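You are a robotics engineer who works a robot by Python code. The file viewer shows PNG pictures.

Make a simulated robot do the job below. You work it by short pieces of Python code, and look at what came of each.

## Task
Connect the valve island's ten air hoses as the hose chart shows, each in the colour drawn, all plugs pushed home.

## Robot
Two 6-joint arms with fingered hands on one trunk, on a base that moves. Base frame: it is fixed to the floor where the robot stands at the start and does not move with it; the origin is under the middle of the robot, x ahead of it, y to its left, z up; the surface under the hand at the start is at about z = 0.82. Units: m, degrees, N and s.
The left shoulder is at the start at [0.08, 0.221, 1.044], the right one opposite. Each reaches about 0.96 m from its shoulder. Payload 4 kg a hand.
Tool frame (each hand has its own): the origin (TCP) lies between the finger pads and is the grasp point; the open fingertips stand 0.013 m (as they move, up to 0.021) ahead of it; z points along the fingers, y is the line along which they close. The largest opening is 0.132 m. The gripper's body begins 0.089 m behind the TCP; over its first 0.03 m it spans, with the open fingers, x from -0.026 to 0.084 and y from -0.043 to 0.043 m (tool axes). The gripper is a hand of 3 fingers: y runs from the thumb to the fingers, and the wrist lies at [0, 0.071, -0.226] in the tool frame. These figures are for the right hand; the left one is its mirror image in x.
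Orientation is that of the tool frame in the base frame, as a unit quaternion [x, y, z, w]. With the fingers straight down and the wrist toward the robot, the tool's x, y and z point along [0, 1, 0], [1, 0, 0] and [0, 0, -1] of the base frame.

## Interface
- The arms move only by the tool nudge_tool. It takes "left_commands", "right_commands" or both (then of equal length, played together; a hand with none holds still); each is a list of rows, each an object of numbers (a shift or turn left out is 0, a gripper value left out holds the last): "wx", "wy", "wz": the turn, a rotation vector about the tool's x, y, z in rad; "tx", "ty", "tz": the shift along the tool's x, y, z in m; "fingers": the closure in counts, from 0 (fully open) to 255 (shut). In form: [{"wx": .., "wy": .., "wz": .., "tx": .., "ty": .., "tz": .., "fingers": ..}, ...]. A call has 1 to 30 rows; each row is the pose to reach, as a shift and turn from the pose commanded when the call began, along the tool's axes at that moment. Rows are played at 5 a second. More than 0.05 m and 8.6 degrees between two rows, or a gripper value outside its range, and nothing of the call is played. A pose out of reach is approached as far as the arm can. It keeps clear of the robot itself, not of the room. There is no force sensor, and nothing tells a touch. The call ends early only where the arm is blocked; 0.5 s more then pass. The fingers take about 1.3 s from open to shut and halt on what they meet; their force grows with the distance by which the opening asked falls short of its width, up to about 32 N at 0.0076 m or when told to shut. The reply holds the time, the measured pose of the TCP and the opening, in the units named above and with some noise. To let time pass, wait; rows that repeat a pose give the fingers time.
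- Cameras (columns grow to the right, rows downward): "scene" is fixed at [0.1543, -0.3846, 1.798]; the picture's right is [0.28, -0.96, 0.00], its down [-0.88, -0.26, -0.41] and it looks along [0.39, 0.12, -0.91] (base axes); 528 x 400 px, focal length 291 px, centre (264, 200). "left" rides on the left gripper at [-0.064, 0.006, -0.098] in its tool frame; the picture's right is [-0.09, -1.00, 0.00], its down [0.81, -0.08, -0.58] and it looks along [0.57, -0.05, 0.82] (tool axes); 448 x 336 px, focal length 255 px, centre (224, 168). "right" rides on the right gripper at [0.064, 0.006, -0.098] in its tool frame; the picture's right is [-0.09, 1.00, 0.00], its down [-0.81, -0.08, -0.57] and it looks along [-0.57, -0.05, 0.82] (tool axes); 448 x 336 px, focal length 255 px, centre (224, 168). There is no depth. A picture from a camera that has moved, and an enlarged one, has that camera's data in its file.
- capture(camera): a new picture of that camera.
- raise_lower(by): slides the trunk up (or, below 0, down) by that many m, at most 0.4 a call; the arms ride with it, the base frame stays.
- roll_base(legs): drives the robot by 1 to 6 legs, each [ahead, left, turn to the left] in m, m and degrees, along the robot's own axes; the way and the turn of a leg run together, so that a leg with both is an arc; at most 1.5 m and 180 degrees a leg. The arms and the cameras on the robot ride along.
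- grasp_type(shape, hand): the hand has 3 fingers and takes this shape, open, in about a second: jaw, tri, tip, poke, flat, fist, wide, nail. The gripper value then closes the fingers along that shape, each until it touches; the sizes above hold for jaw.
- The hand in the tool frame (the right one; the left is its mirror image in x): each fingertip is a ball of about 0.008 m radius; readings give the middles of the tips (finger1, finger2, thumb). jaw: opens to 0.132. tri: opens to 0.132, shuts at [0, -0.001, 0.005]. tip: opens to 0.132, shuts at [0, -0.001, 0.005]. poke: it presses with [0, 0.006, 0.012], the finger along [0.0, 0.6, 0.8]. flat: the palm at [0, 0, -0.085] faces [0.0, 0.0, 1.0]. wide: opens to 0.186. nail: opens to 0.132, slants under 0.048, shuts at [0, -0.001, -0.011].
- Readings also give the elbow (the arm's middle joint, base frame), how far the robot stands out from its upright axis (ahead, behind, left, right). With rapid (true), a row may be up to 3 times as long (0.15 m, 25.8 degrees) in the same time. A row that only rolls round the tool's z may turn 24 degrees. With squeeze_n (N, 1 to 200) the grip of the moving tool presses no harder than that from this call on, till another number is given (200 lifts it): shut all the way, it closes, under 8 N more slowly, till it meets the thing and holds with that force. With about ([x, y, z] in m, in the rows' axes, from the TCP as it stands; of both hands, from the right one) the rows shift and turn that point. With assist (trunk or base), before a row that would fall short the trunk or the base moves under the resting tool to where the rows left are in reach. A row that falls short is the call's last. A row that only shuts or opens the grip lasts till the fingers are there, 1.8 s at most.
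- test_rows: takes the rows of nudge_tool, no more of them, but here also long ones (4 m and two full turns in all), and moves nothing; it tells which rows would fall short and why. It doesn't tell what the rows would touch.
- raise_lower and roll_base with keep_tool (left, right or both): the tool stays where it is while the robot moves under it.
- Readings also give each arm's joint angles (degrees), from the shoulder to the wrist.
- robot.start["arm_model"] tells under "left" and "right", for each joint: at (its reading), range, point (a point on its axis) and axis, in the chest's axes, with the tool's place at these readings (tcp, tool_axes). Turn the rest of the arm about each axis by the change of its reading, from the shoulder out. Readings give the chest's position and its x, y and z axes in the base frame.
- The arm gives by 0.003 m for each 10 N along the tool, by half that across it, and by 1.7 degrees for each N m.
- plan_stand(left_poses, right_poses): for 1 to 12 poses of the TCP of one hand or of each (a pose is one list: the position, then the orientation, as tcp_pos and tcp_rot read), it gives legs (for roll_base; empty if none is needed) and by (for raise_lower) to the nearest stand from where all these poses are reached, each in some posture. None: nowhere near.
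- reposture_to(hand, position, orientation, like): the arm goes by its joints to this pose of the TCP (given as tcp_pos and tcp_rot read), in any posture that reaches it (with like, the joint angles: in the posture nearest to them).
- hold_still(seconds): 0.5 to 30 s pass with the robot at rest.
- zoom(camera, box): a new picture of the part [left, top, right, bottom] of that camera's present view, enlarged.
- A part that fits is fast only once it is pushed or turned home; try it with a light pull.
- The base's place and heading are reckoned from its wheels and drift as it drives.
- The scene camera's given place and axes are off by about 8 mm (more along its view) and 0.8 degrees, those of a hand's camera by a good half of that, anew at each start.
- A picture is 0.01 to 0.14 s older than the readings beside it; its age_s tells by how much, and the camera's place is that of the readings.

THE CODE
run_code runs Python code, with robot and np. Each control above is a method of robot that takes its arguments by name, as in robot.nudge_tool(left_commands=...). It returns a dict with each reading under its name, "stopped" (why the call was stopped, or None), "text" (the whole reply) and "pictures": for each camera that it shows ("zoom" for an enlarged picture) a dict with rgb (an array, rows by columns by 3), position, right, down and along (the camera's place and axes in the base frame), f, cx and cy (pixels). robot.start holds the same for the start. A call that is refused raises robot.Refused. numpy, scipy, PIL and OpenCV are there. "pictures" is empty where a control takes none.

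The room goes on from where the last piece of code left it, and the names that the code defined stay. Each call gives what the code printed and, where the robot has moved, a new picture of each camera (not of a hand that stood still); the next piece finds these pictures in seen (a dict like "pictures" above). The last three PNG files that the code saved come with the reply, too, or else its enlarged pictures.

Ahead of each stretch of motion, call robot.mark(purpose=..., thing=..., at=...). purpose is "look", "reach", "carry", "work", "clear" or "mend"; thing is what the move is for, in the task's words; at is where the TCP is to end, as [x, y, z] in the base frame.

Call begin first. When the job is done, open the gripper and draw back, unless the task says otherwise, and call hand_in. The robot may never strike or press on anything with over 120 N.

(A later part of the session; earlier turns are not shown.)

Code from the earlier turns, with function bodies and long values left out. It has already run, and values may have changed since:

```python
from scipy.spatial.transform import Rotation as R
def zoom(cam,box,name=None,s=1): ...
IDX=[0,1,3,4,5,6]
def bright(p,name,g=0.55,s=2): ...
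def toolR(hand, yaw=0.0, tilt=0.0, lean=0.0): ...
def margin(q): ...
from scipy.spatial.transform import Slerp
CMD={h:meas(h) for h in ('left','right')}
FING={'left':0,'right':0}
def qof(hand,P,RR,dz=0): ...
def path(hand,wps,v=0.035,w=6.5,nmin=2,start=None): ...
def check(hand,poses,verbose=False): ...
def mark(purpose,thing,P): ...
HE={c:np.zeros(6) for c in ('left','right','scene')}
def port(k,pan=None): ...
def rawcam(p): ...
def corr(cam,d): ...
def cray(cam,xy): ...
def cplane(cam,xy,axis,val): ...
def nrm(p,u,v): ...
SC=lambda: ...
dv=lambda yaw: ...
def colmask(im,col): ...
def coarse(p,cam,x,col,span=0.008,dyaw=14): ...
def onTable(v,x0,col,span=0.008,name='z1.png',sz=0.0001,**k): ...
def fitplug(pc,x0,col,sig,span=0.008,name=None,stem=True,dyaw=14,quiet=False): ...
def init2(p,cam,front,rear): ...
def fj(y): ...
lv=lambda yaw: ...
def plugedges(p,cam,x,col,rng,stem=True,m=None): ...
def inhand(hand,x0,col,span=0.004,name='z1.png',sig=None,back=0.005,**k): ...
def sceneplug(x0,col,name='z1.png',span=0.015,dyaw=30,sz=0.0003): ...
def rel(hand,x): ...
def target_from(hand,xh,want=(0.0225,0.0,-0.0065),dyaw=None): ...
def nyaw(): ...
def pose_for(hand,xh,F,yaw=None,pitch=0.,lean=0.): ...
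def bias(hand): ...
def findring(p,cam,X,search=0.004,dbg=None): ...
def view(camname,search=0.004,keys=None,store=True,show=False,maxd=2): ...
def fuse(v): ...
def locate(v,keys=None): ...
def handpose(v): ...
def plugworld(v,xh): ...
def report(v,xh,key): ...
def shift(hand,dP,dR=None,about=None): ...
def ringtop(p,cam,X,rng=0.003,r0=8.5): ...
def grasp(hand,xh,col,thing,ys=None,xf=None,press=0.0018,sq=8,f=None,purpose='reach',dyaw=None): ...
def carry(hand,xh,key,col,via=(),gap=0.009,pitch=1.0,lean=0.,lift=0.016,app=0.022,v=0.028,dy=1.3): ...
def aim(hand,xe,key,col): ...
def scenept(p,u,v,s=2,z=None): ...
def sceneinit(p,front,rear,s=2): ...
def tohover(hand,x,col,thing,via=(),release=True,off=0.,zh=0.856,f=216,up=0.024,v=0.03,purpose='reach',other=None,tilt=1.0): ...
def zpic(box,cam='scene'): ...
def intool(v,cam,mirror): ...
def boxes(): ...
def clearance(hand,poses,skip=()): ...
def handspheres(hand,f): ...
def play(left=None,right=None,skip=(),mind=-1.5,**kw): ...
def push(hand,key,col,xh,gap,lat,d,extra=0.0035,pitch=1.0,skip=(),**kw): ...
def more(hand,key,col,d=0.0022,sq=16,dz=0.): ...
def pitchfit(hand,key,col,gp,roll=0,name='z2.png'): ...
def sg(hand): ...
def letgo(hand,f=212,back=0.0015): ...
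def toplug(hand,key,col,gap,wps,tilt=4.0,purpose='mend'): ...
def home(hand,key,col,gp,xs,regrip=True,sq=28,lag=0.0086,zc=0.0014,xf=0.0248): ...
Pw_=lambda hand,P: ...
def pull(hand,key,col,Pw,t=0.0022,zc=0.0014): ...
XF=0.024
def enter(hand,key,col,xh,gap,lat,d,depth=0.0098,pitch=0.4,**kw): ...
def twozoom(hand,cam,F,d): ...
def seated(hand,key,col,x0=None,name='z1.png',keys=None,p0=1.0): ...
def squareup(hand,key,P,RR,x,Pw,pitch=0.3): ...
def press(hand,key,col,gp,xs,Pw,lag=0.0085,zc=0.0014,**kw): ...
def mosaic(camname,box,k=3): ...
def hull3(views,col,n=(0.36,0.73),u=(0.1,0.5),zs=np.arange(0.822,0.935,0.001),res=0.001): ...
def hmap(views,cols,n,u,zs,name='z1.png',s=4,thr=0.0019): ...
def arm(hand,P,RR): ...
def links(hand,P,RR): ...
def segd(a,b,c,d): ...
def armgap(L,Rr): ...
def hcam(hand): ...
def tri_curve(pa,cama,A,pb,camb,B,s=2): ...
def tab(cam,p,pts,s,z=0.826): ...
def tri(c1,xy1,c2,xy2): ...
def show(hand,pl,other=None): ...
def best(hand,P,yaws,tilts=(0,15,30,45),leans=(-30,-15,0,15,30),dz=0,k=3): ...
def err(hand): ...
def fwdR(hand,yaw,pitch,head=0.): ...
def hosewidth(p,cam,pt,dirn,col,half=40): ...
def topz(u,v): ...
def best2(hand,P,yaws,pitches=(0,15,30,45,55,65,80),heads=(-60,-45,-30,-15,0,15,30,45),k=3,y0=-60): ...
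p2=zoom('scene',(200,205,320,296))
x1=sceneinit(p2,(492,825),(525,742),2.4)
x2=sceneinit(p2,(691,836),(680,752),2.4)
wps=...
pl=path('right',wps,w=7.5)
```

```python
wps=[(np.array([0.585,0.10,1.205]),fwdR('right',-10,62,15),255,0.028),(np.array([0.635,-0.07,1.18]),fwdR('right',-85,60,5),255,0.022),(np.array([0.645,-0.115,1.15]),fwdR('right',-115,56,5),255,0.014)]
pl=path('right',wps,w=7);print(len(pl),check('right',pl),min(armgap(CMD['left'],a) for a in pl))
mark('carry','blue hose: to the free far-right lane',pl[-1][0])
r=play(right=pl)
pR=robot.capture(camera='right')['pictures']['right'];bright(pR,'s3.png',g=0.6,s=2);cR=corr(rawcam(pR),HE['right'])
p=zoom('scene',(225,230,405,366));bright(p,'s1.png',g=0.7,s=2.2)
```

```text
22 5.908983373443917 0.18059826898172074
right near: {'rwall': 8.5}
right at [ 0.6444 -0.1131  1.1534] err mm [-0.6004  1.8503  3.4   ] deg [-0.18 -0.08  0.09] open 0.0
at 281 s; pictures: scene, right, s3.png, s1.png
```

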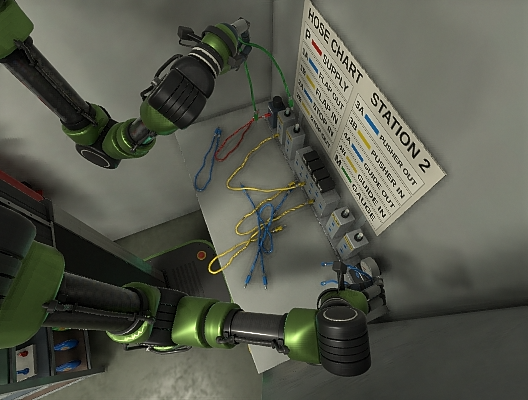

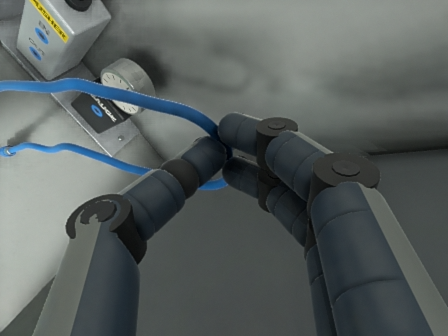

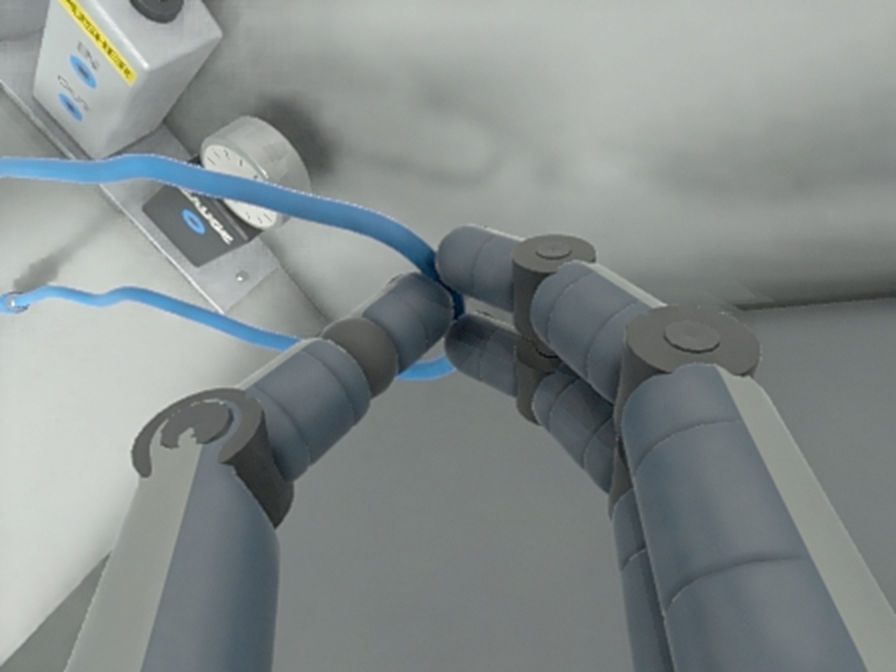

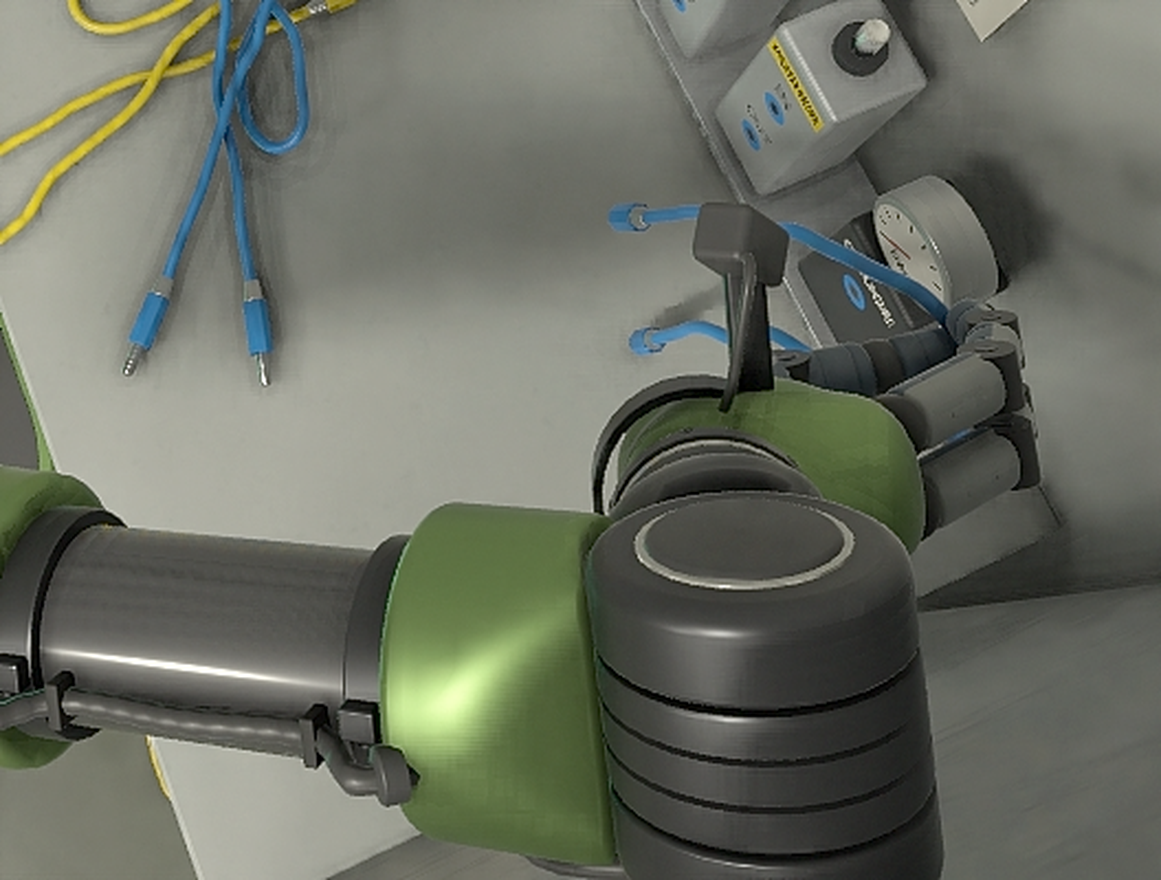

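```python
print(tri(SC(),nrm(p,655/2.2,340/2.2),cR,nrm(pR,14/2,302/2)))
print([cplane(SC(),nrm(p,640/2.2,216/2.2),2,z).round(3) for z in (0.92,0.95,0.98)])
for a in [(790,232),(860,268),(930,305)]: print([cplane(SC(),nrm(p,a[0]/2.2,a[1]/2.2),2,z).round(3) for z in (1.05,1.1,1.15)])
```

```text
(array([ 0.6183, -0.0502,  0.9066]), np.float64(0.0016683397784949554))
[array([0.636, 0.001, 0.92 ]), array([ 0.627, -0.003,  0.95 ]), array([ 0.619, -0.007,  0.98 ])]
[array([ 0.651, -0.046,  1.05 ]), array([ 0.634, -0.05 ,  1.1  ]), array([ 0.616, -0.055,  1.15 ])]
[array([ 0.669, -0.069,  1.05 ]), array([ 0.651, -0.072,  1.1  ]), array([ 0.632, -0.075,  1.15 ])]
[array([ 0.687, -0.092,  1.05 ]), array([ 0.667, -0.094,  1.1  ]), array([ 0.647, -0.095,  1.15 ])]
at 281 s; pictures: none, as the robot has not moved
```

```python
for P in [(0.62,-0.165,1.13),(0.59,-0.17,1.07),(0.51,-0.165,0.97),(0.42,-0.15,0.85)]:
    b=[]
    for y in (-140,-160,-175):
        for t in (10,20,30,40,50,60):
            for h in (-90,-70,-50,-30,-10):
                RR=fwdR('right',y,t,h);q=qof('right',np.array(P),RR);c=clearance('right',[(np.array(P),RR,255)])
                if q is not None and (not c or min(c.values())>8): b.append((round(margin(q)),y,t,h,q[IDX].round().tolist(),c,(-RR[:,0]).round(2).tolist()))
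    b.sort(key=lambda x:-(min(x[0],10)*10-x[2]*0.5-abs(x[1]+175)*0.3));print(P,*b[:3],sep='\n   ')
```

```text
(0.62, -0.165, 1.13)
   (12, -175, 40, -50, [21.0, 6.0, 113.0, 17.0, -103.0, 62.0], {}, [-0.91, -0.19, -0.37])
   (14, -175, 40, -30, [29.0, 3.0, 114.0, 32.0, -101.0, 55.0], {'rwall': 13.8}, [-0.83, -0.18, -0.53])
   (13, -175, 50, -70, [11.0, 7.0, 109.0, -4.0, -102.0, 68.0], {}, [-0.96, -0.17, -0.2])
(0.59, -0.17, 1.07)
   (10, -175, 30, -50, [26.0, 5.0, 106.0, 22.0, -105.0, 60.0], {}, [-0.95, -0.15, -0.29])
   (14, -175, 40, -70, [17.0, 4.0, 106.0, 5.0, -101.0, 66.0], {}, [-0.98, -0.14, -0.17])
   (21, -175, 40, -50, [23.0, -1.0, 110.0, 17.0, -94.0, 57.0], {}, [-0.91, -0.19, -0.37])
(0.51, -0.165, 0.97)
   (11, -175, 20, -70, [29.0, -0.0, 97.0, 20.0, -104.0, 57.0], {'rwall': 12.9}, [-0.99, -0.1, -0.09])
   (13, -175, 30, -90, [21.0, 0.0, 95.0, 8.0, -102.0, 66.0], {}, [-1.0, -0.08, 0.04])
   (19, -175, 30, -70, [25.0, -5.0, 101.0, 13.0, -96.0, 58.0], {}, [-0.98, -0.12, -0.13])
(0.42, -0.15, 0.85)
   (25, -175, 20, -90, [32.0, -7.0, 84.0, 15.0, -90.0, 52.0], {}, [-1.0, -0.08, 0.03])
   (28, -175, 20, -70, [36.0, -10.0, 87.0, 19.0, -87.0, 45.0], {}, [-0.99, -0.1, -0.09])
   (28, -175, 20, -50, [41.0, -11.0, 87.0, 24.0, -87.0, 36.0], {'rwall': 13.4}, [-0.97, -0.11, -0.2])
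at 281 s; pictures: none, as the robot has not moved
```

```python
pl=path('right',[(np.array([0.615,-0.16,1.145]),fwdR('right',-172,46,-50),255,0.014)],w=7);print(len(pl),check('right',pl))
mark('carry','blue hose: to the free far-right lane',pl[-1][0])
r=play(right=pl)
pR=robot.capture(camera='right')['pictures']['right'];bright(pR,'s3.png',g=0.6,s=2);cR=corr(rawcam(pR),HE['right'])
p=zoom('scene',(245,250,425,386));bright(p,'s1.png',g=0.7,s=2.2)
```

```text
10 6.586841310672284
right near: {'rwall': 12.5}
right at [ 0.6158 -0.1601  1.1464] err mm [ 0.7749 -0.0982  1.4   ] deg [-0.1  -0.1   0.14] open 0.0
at 285 s; pictures: scene, right, s3.png, s1.png
```

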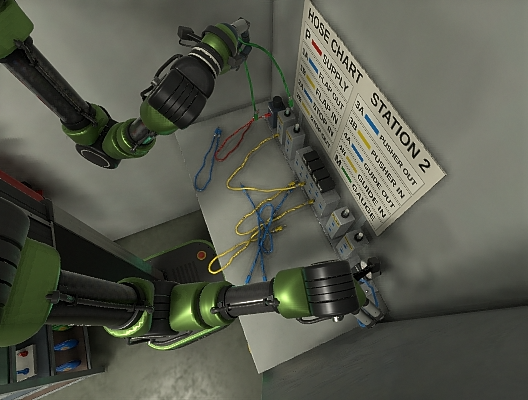

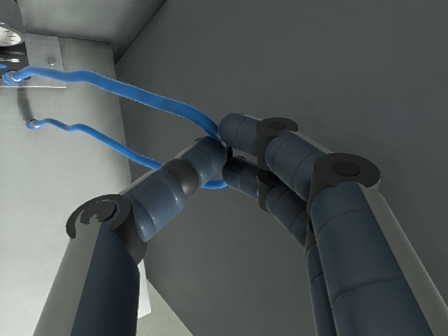

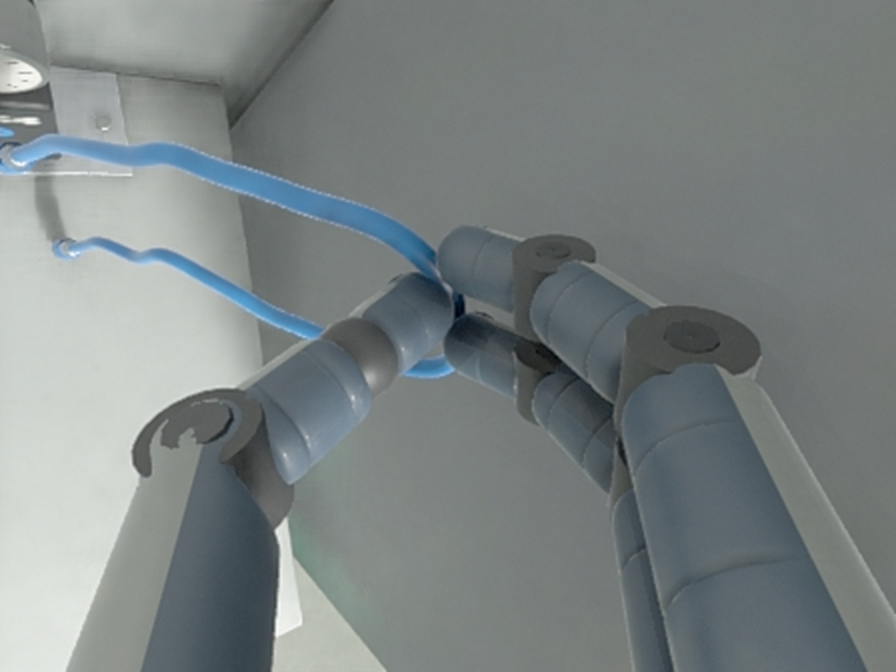

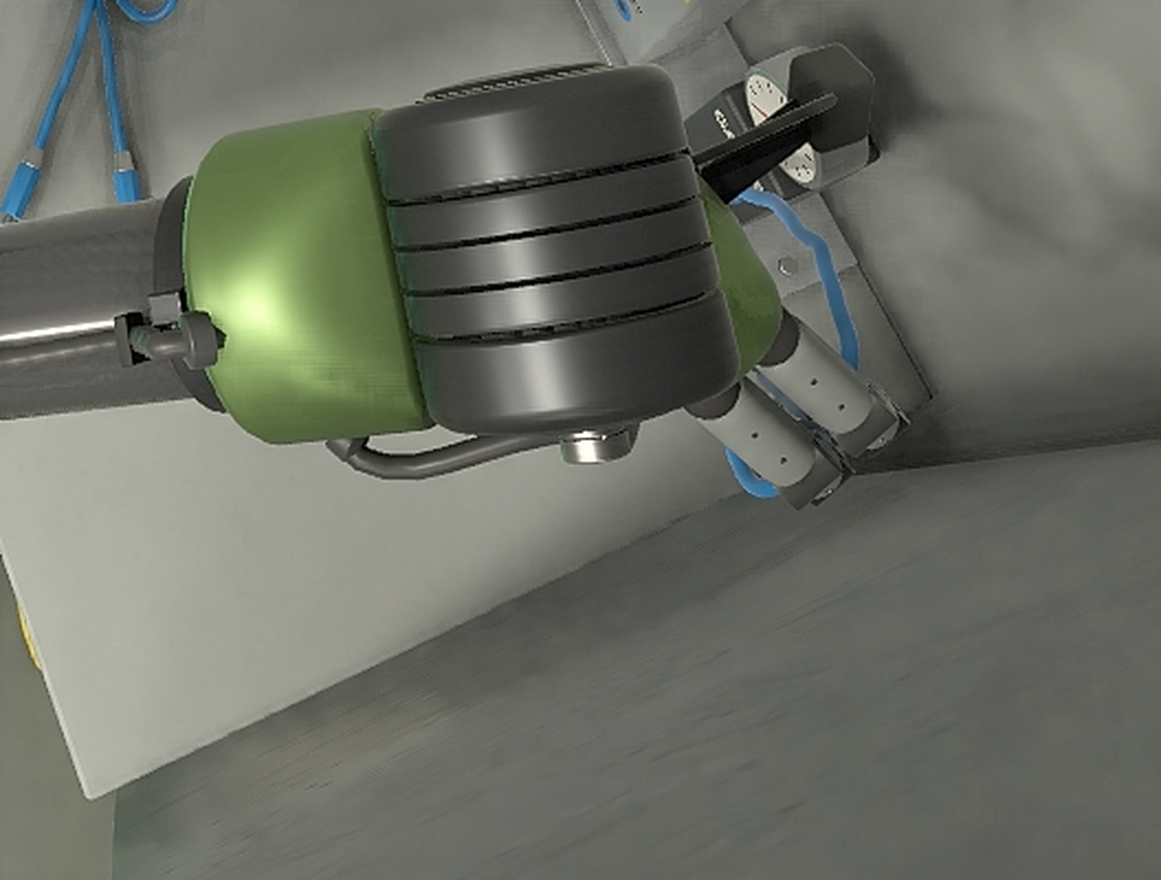

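```python
print(cR[0]);print([cplane(cR,nrm(pR,66/2,248/2),2,z).round(3) for z in (0.89,0.905,0.92)]);print([cplane(cR,nrm(pR,12/2,157/2),2,z).round(3) for z in (0.93,0.95,0.97)])
print('right edge',[cplane(cR,nrm(pR,a/2,b/2),2,0.822).round(3) for a,b in [(222,87),(262,380),(300,625)]])
```

```text
[ 0.6291 -0.0937  1.2428]
[array([ 0.662, -0.09 ,  0.89 ]), array([ 0.66 , -0.09 ,  0.905]), array([ 0.659, -0.09 ,  0.92 ])]
[array([ 0.701, -0.077,  0.93 ]), array([ 0.696, -0.078,  0.95 ]), array([ 0.691, -0.079,  0.97 ])]
right edge [array([ 0.78 , -0.204,  0.822]), array([ 0.554, -0.198,  0.822]), array([ 0.337, -0.196,  0.822])]
at 285 s; pictures: none, as the robot has not moved
```

```python
wps=[(np.array([0.555,-0.165,1.135]),fwdR('right',-215,44,-70),255,0.014)]
pl=path('right',wps,w=7);show('right',pl[::3]+pl[-1:])
wps2=[(np.array([0.545,-0.16,1.07]),fwdR('right',-212,40,-70),255,0.014),(np.array([0.485,-0.125,0.965]),fwdR('right',-205,28,-70),255,0.02),(np.array([0.415,-0.075,0.848]),fwdR('right',-198,12,-70),255,0.018)]
pl2=path('right',wps2,start=pl[-1][:2]);show('right',pl2[::4]+pl2[-1:])
mark('carry','blue hose: to the free far-right lane',pl[-1][0])
r=play(right=pl)
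pR=robot.capture(camera='right')['pictures']['right'];bright(pR,'s3.png',g=0.6,s=2);cR=corr(rawcam(pR),HE['right'])
```

```text
[ 0.611 -0.16   1.144] [  19.    2.  118.   12. -100.   61.] 15 {}
[ 0.585 -0.162  1.14 ] [ 18.  -3. 122.  10. -91.  77.] 24 {}
[ 0.559 -0.165  1.136] [ 17.  -7. 124.   7. -83.  94.] 23 {}
[ 0.555 -0.165  1.135] [ 17.  -7. 125.   6. -82.  96.] 22 {}
[ 0.555 -0.165  1.13 ] [ 17.  -7. 124.   7. -81.  96.] 23 {}
[ 0.547 -0.161  1.079] [ 19.  -9. 118.  10. -77.  93.] 29 {}
[ 0.517 -0.144  1.014] [ 21. -12. 113.  16. -76.  87.] 34 {}
[ 0.476 -0.119  0.95 ] [ 24. -16. 107.  22. -75.  81.] 40 {}
[ 0.441 -0.095  0.891] [ 27. -17.  99.  28. -76.  73.] 39 {}
[ 0.415 -0.075  0.848] [ 30. -16.  91.  32. -77.  67.] 38 {}
[ 0.415 -0.075  0.848] [ 30. -16.  91.  32. -77.  67.] 38 {}
right at [ 0.5553 -0.1655  1.1363] err mm [ 0.271  -0.5331  1.3   ] deg [-0.17 -0.33  0.21] open 0.0
at 287 s; pictures: scene, right, s3.png
```

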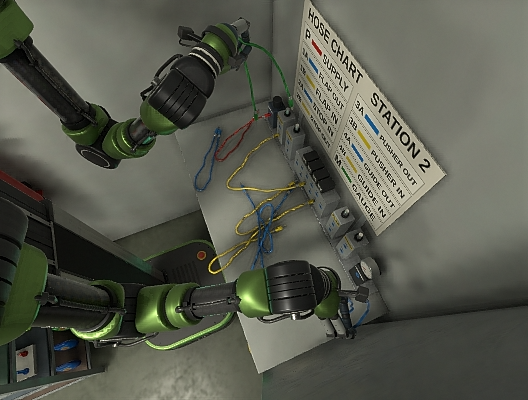

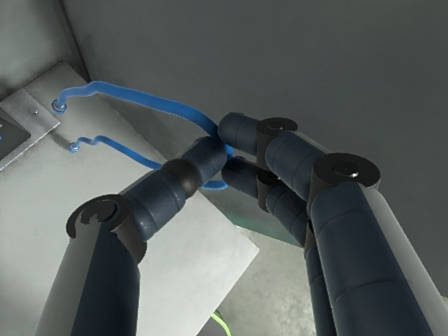

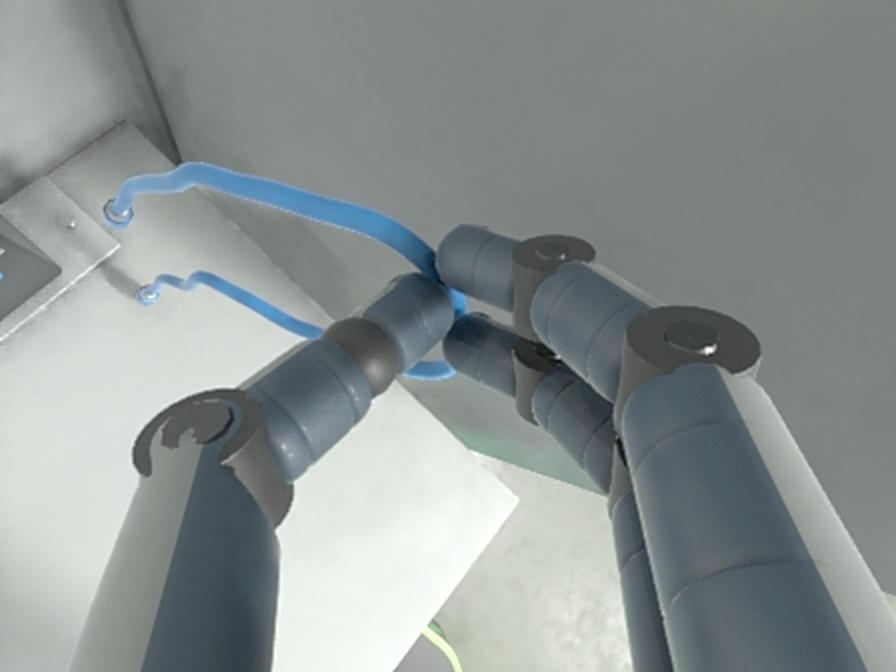

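```python
pR=robot.capture(camera='right')['pictures']['right'];bright(pR,'s3.png',g=0.6,s=2)
print(cR[0]);print([cplane(cR,nrm(pR,149/2,293/2),2,z).round(3) for z in (0.88,0.9)]);print([cplane(cR,nrm(pR,119/2,208/2),2,z).round(3) for z in (0.92,0.95)])
```

```text
[ 0.5774 -0.1286  1.2465]
[array([ 0.663, -0.123,  0.88 ]), array([ 0.659, -0.123,  0.9  ])]
[array([ 0.698, -0.147,  0.92 ]), array([ 0.687, -0.145,  0.95 ])]
at 287 s; pictures: s3.png
```

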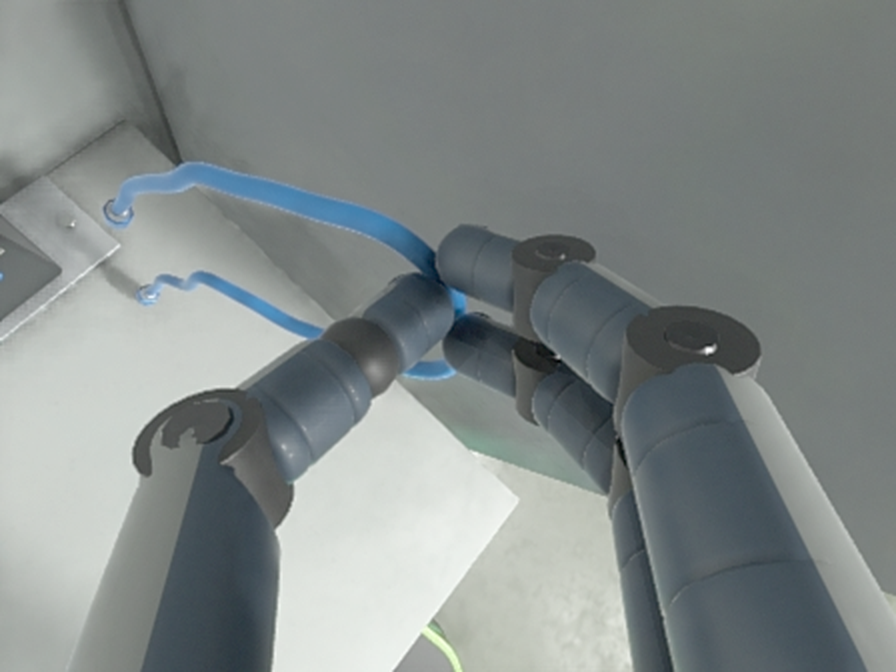

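```python
wps2=[(np.array([0.535,-0.165,1.075]),fwdR('right',-212,40,-70),255,0.014),(np.array([0.475,-0.14,0.965]),fwdR('right',-205,28,-70),255,0.02),(np.array([0.408,-0.10,0.846]),fwdR('right',-198,12,-70),255,0.018)]
pl2=path('right',wps2);print(check('right',pl2))
mark('carry','blue hose: laid in the far-right lane',pl2[-1][0])
r=play(right=pl2)
pR=robot.capture(camera='right')['pictures']['right'];bright(pR,'s3.png',g=0.6,s=2);cR=corr(rawcam(pR),HE['right'])
p=zoom('scene',(225,240,405,376));bright(p,'s1.png',g=0.7,s=2.2)
```

```text
22.966618317449672
right at [ 0.4101 -0.1011  0.8482] err mm [ 2.0659 -1.0915  2.2   ] deg [-0.14 -0.22  0.17] open 0.0
at 292 s; pictures: scene, right, s3.png, s1.png
```

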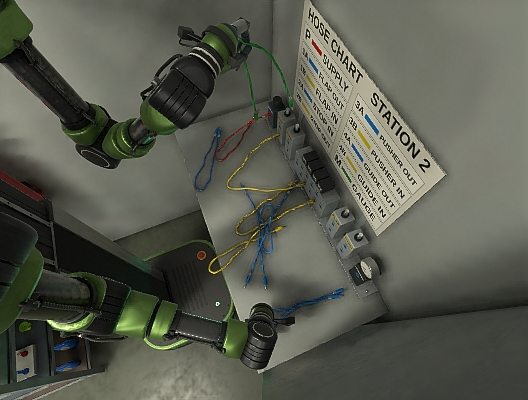

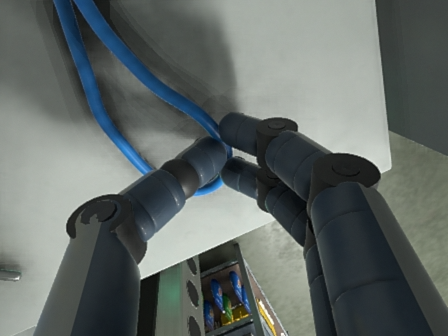

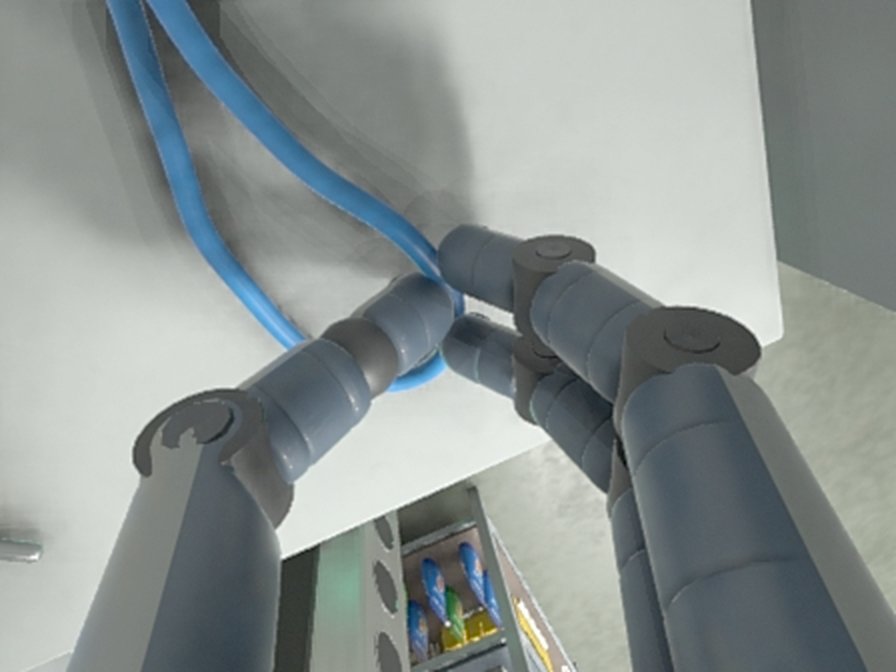

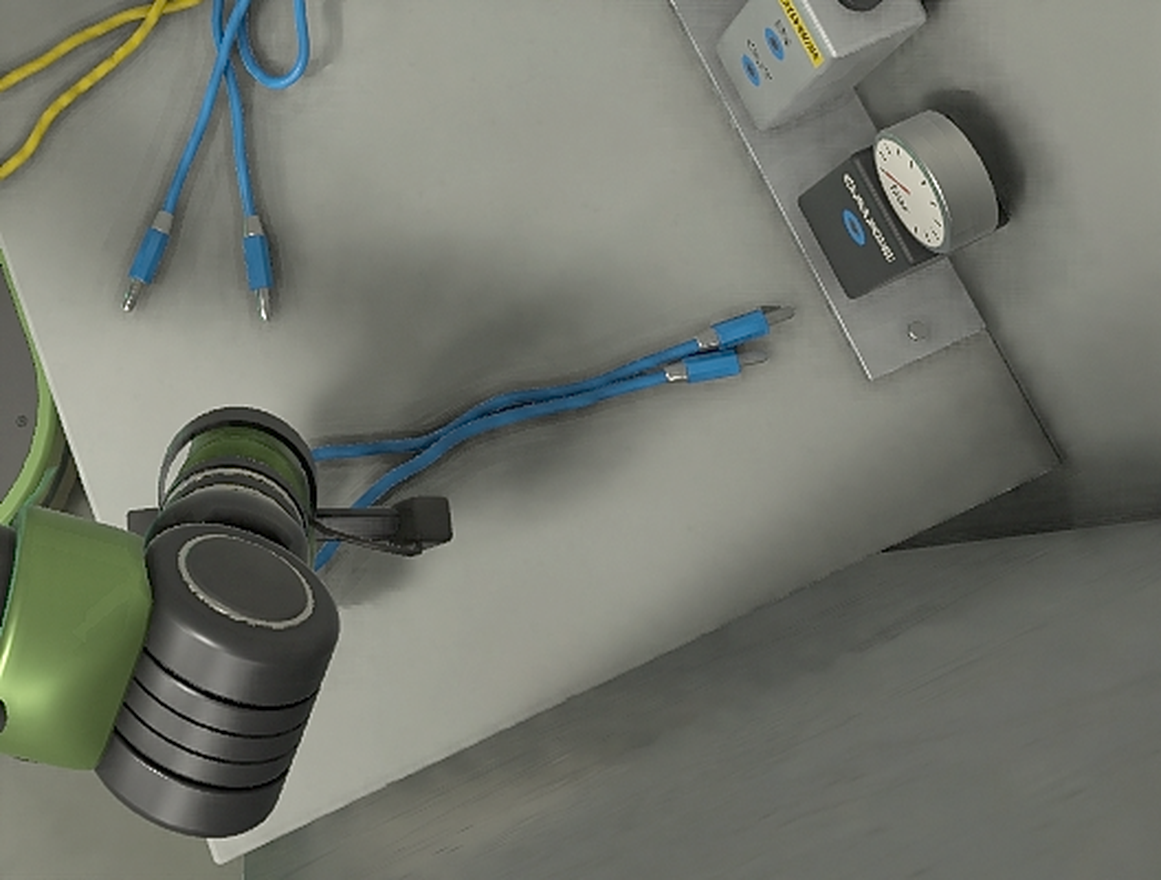

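```python
pl=path('right',[(np.array([0.403,-0.122,0.85]),fwdR('right',-222,14,-70),255,0.01)],w=5);print(check('right',pl))
mark('carry','blue hose: laid in the far-right lane',pl[-1][0])
r=play(right=pl)
p=zoom('scene',(225,240,405,376));bright(p,'s1.png',g=0.7,s=2.2)
```

```text
35.81692149652078
right at [ 0.4039 -0.1236  0.851 ] err mm [ 0.9036 -1.638   1.    ] deg [-0.31  0.08  0.28] open 0.0
at 293 s; pictures: scene, right, s1.png
```

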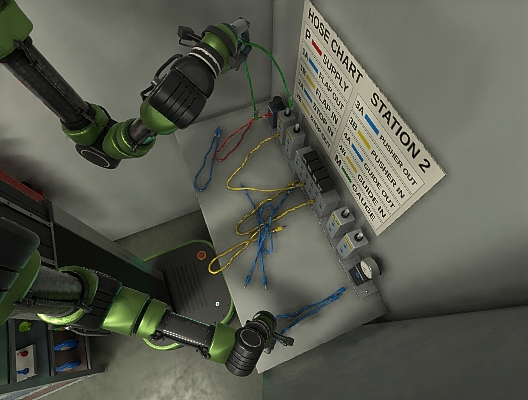

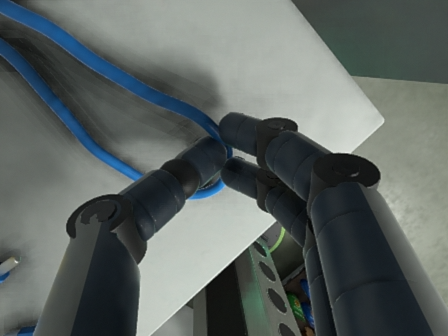

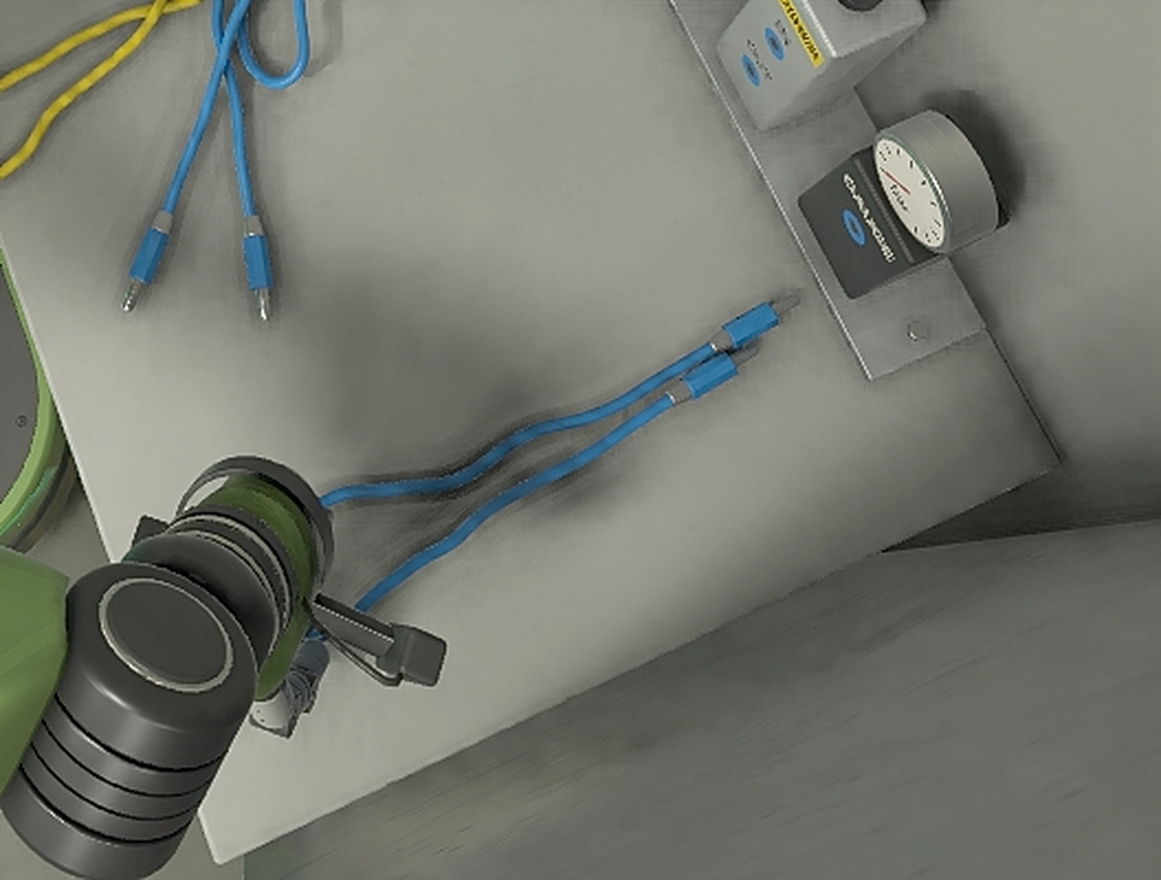

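```python
xa=sceneinit(p,(775,312),(730,335),2.2);xb=sceneinit(p,(733,366),(690,387),2.2);print(xa,xb)
P0,R0=CMD['right'];e=err('right')
mark('clear','blue hose laid in the far-right lane',P0+[0,0,0.04])
Rs=toolR('right',-100,3)
rows=[(P0+[0,0,-0.003],R0,225),(P0+[0,0,-0.002],R0,195)]
wps=[(P0+[0.004,0.004,0.035],R0,195,0.014),(np.array([0.53,-0.06,0.90]),fwdR('right',-150,14,0),225,0.035),(np.array([0.658,-0.036,0.868]),Rs,250,0.03)]
pl=rows+path('right',wps,w=7.8,start=rows[-1][:2]);print(check('right',pl),len(pl))
FING['right']=255
r=play(right=[(a,b,c if i<2 else min(250,max(195,c if i>6 else 195))) for i,(a,b,c) in enumerate(pl)])
pR=robot.capture(camera='right')['pictures']['right'];bright(pR,'s3.png',g=0.6,s=2);cR=corr(rawcam(pR),HE['right'])
```

```text
[ 0.6852 -0.0846  0.8287  1.959   0.      0.    ] [ 0.6531 -0.099   0.8287  0.8789  0.      0.    ]
-99 23
right near: {'GAUGE': 11.0, 'dial': 12.6, 'chart': -4.6}
Traceback (most recent call last):
  File "code154", line 10, in <module>
    r=play(right=[(a,b,c if i<2 else min(250,max(195,c if i>6 else 195))) for i,(a,b,c) in enumerate(pl)])
  File "code56", line 11, in play
    if c and min(c.values())<mind: raise Exception('too near')
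                                   ^^^^^^^^^^^^^^^^^^^^^^^^^^^
Exception: too near
at 293 s; pictures: none, as the robot has not moved
```

```python
Rs=toolR('right',-15,6)
rows=[(P0+[0,0,-0.003],R0,225),(P0+[0,0,-0.002],R0,195)]
wps=[(P0+[0.004,0.004,0.035],R0,195,0.014),(np.array([0.50,-0.07,0.895]),fwdR('right',-130,14,0),225,0.035),(np.array([0.59,-0.04,0.885]),fwdR('right',-60,12,0),245,0.035),(np.array([0.658,-0.045,0.866]),Rs,250,0.03)]
pl=rows+path('right',wps,w=8,start=rows[-1][:2]);print(check('right',pl),len(pl))
r=play(right=[(a,b,c if i<2 else min(250,max(195,c if i>8 else 195))) for i,(a,b,c) in enumerate(pl)])
pR=robot.capture(camera='right')['pictures']['right'];bright(pR,'s3.png',g=0.6,s=2);cR=corr(rawcam(pR),HE['right'])
```

```text
4.292813593092816 33
right at [ 0.6592 -0.0458  0.8656] err mm [ 1.2149 -0.7538 -0.4   ] deg [-0.17 -0.06  0.27] open 0.0038
at 301 s; pictures: scene, right, s3.png
```

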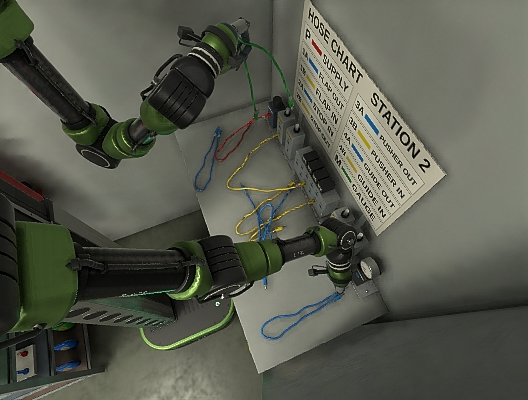

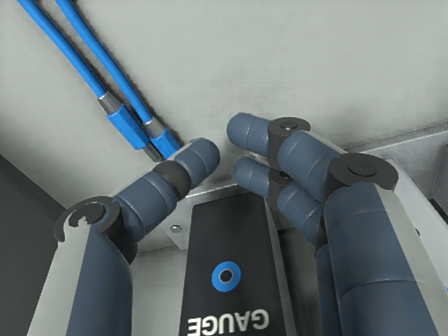

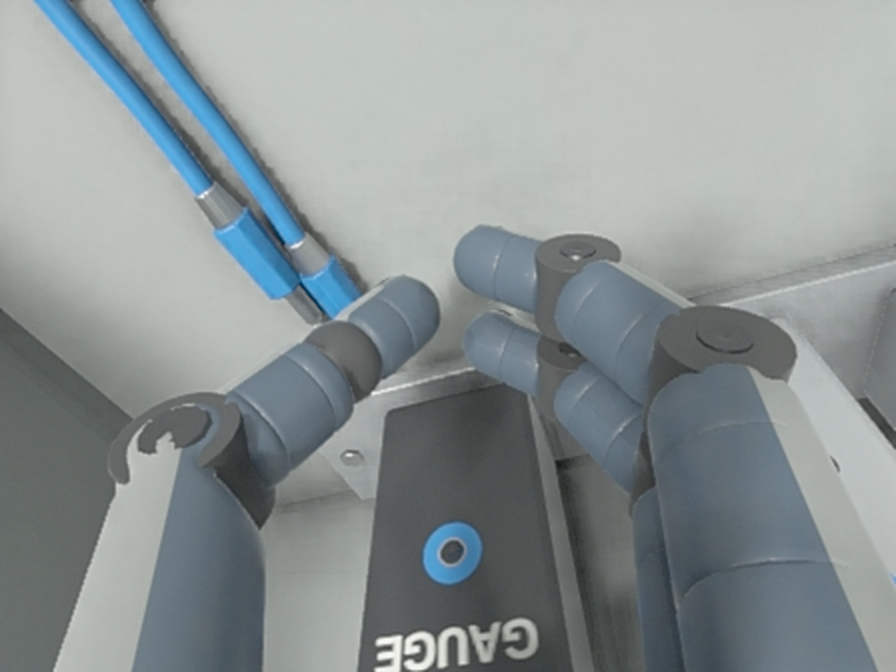

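```python
Rs=toolR('right',-3,3);e=err('right')
wps=[(np.array([0.659,-0.088,0.856]),Rs,175,0.02),(np.array([0.659,-0.091,0.8375]),Rs,175,0.01),(np.array([0.658,-0.12,0.837]),Rs,175,0.012),(np.array([0.657,-0.147,0.837]),Rs,175,0.012),(np.array([0.652,-0.142,0.87]),Rs,175,0.012)]
pl=path('right',wps);pl=[(a,b,max(175,250-40*(i+1))) for i,(a,b,c) in enumerate(pl)];print(check('right',pl),len(pl))
mark('carry','blue hose plugs: out of the gauge lane',np.array([0.657,-0.147,0.837]))
r=play(right=pl)
pR=robot.capture(camera='right')['pictures']['right'];bright(pR,'s3.png',g=0.6,s=2);cR=corr(rawcam(pR),HE['right'])
```

```text
17.404534154832753 14
right at [ 0.6527 -0.1412  0.8717] err mm [0.6821 0.783  1.7   ] deg [ 0.06 -0.18  0.26] open 0.0413
at 304 s; pictures: scene, right, s3.png
```

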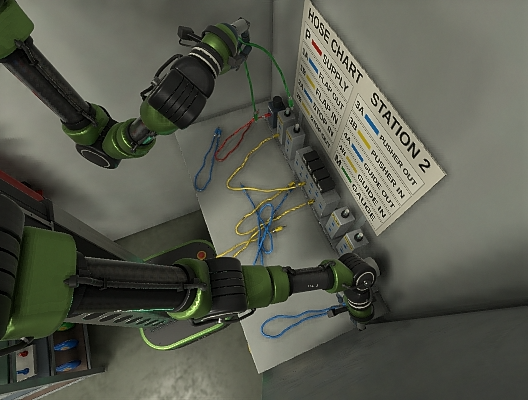

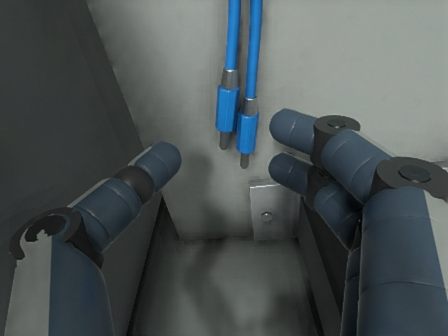

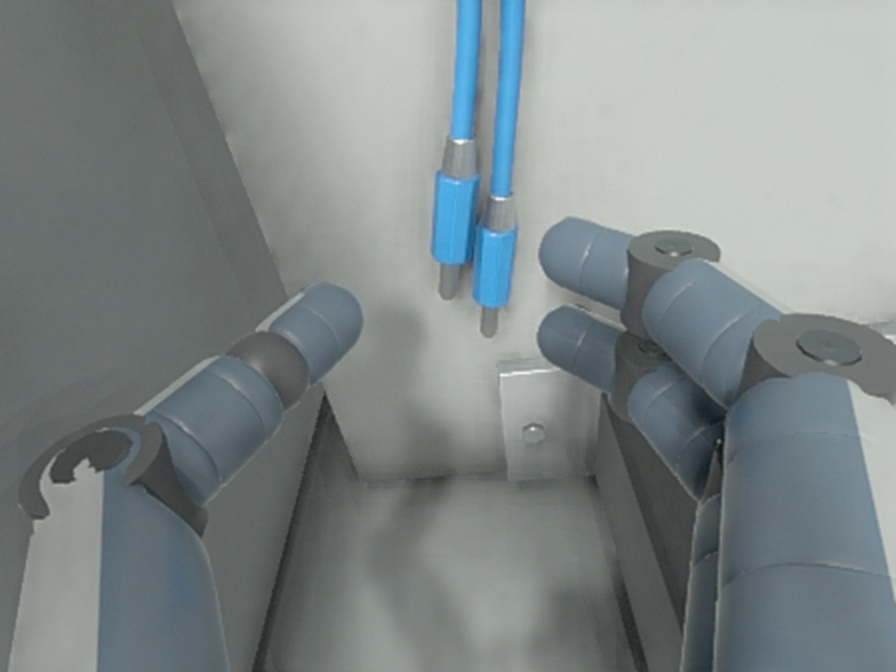

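```python
p=zoom('scene',(228,70,316,136));bright(p,'s1.png',g=0.7,s=2);
pL=robot.capture(camera='left')['pictures']['left'];cL=corr(rawcam(pL),HE['left'])
Xg=tri(SC(),nrm(p,330/2,480/2),cL,nrm(pL,22,103));print(Xg)
for P in [(0.58,0.47,1.06),(0.58,0.3,1.06),(0.58,0.15,1.0),(0.58,0.05,1.0)]:
    print(P,[(h,None if q is None else (q[IDX][3:].round().tolist(),round(margin(q)))) for h in (-20,0,20,40,60,80,100) for q in [qof('right',np.array(P),toolR('right',h-180,-90))]])
```

```text
(array([0.6021, 0.4568, 1.1346]), np.float64(0.004821891224106693))
(0.58, 0.47, 1.06) [(-20, ([-115.0, -55.0, -141.0], 29)), (0, ([-131.0, -30.0, -134.0], 33)), (20, ([156.0, -21.0, -68.0], 8)), (40, ([111.0, -44.0, -28.0], 53)), (60, ([97.0, -72.0, -23.0], 43)), (80, ([87.0, -95.0, -34.0], 20)), (100, None)]
(0.58, 0.3, 1.06) [(-20, ([-113.0, -40.0, -151.0], 21)), (0, ([-163.0, -19.0, -106.0], 1)), (20, ([117.0, -36.0, -33.0], 47)), (40, ([98.0, -68.0, -20.0], 47)), (60, ([89.0, -94.0, -19.0], 21)), (80, ([79.0, -113.0, -27.0], 2)), (100, None)]
(0.58, 0.15, 1.0) [(-20, ([-152.0, -34.0, -114.0], 12)), (0, ([137.0, -40.0, -54.0], 27)), (20, ([102.0, -70.0, -32.0], 45)), (40, ([87.0, -95.0, -30.0], 20)), (60, ([74.0, -112.0, -37.0], 3)), (80, None), (100, None)]
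(0.58, 0.05, 1.0) [(-20, ([160.0, -33.0, -73.0], 4)), (0, ([110.0, -61.0, -36.0], 49)), (20, ([91.0, -89.0, -30.0], 26)), (40, ([78.0, -108.0, -33.0], 7)), (60, ([60.0, -118.0, -50.0], -3)), (80, None), (100, None)]
at 304 s; pictures: s1.png
```

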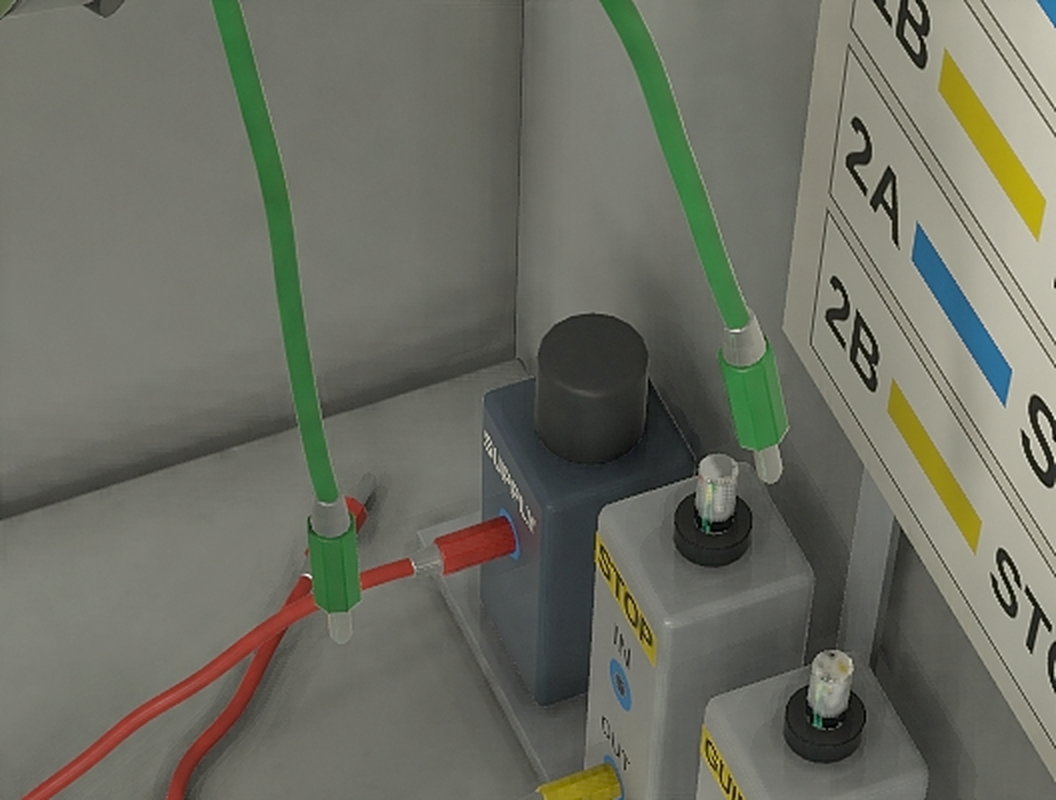

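```python
o,d=cray(SC(),nrm(p,337/2,607/2));Xf=o+d*(0.602-o[0])/d[0];print(Xf)
Rg=toolR('right',40-180,-90);print(Rg.round(2))
Ppre=np.array([0.602,0.457,1.094+0.0248])-0.06*Rg[:,2]
Rm=Slerp([0,1],R.from_matrix([CMD['right'][1],Rg]))
wps=[(np.array([0.60,-0.09,0.93]),Rm(0.1).as_matrix(),185),(np.array([0.53,0.15,1.04]),Rm(0.6).as_matrix(),190),(Ppre-0.04*Rg[:,2],Rm(0.95).as_matrix(),190),(Ppre,Rg,190,0.02)]
pl=path('right',wps,v=0.035,w=7.5);show('right',pl[::2]+pl[-1:]);print(min(armgap(CMD['left'],a) for a in pl))
```

```text
[0.602  0.4495 1.0983]
[[ 0.    0.64  0.77]
 [ 0.   -0.77  0.64]
 [ 1.    0.   -0.  ]]
[ 0.643 -0.135  0.88 ] [ 12.  22.  51. -41. -70. -83.] 45 {}
[ 0.607 -0.101  0.92 ] [ 11.  15.  69. -32. -85. -88.] 30 {}
[ 0.585 -0.06   0.951] [ 12.  13.  78. -23. -99. -86.] 16 {}
[ 0.566 -0.017  0.974] [  13.   11.   82.  -12. -111.  -79.] 4 {}
[0.55  0.029 0.994] [  13.    9.   86.    1. -119.  -69.] -4 {}
[0.538 0.077 1.013] [  13.    5.   89.   17. -123.  -56.] -8 {}
[0.531 0.129 1.032] [  11.    1.   92.   33. -122.  -41.] -7 {}
[0.529 0.189 1.055] [   7.   -4.   95.   49. -115.  -26.] 0 {}
[0.527 0.263 1.083] [  -3.   -8.   99.   63. -100.  -12.] 15 {}
[0.526 0.337 1.107] [-17. -11. 100.  74. -78.  -4.] 37 {}
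[0.525 0.39  1.119] [-30. -12.  97.  86. -55.  -5.] 50 {}
[0.548 0.415 1.119] [-35.  -8.  91.  96. -47. -10.] 56 {}
[0.556 0.418 1.119] [-35.  -7.  89.  98. -46. -11.] 58 {}
0.2525692122969826
at 304 s; pictures: none, as the robot has not moved
```

```python
Ppre=np.array([0.602,0.453,1.096+0.0248])-0.055*Rg[:,2]
wps=[(np.array([0.61,-0.09,0.93]),fwdR('right',-15,22,0),185),(np.array([0.55,0.12,1.04]),fwdR('right',-70,62,15),190),(Ppre-0.04*Rg[:,2],fwdR('right',-132,88,38),190),(Ppre,Rg,190,0.02)]
pl=path('right',wps,v=0.035,w=7.8);show('right',pl[::3]+pl[-1:]);print(min(armgap(CMD['left'],a) for a in pl))
if check('right',pl)>3:
    mark('reach','green hose plug hanging from the left hand',Ppre);r=play(right=pl)
    pR=robot.capture(camera='right')['pictures']['right'];bright(pR,'s3.png',g=0.7,s=2);cR=corr(rawcam(pR),HE['right'])
```

```text
[ 0.646 -0.135  0.879] [ 11.  20.  53. -42. -68. -81.] 47 {}
[ 0.608 -0.085  0.934] [  7.   1.  87. -37. -75. -68.] 40 {}
[ 0.582 -0.021  0.976] [  5.  -8. 103. -22. -83. -55.] 32 {}
[0.563 0.049 1.011] [ -1. -16. 113.  -9. -82. -33.] 33 {}
[0.55 0.12 1.04] [-13. -23. 117.  -2. -72.  -5.] 30 {}
[0.542 0.197 1.069] [-17. -22. 119.  18. -73.   2.] 28 {}
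[0.535 0.279 1.097] [-23. -20. 116.  37. -66.  10.] 31 {}
[0.53  0.352 1.116] [-31. -17. 108.  59. -51.   9.] 39 {}
[0.537 0.404 1.121] [-36. -11.  95.  89. -43.  -7.] 52 {}
[0.56  0.418 1.121] [-35.  -6.  89.  97. -46. -10.] 58 {}
0.23961158642796757
right at [0.5598 0.4182 1.1206] err mm [-0.1152  0.597  -0.2   ] deg [-0.11 -0.12  0.13] open 0.0345
at 310 s; pictures: scene, right, s3.png
```

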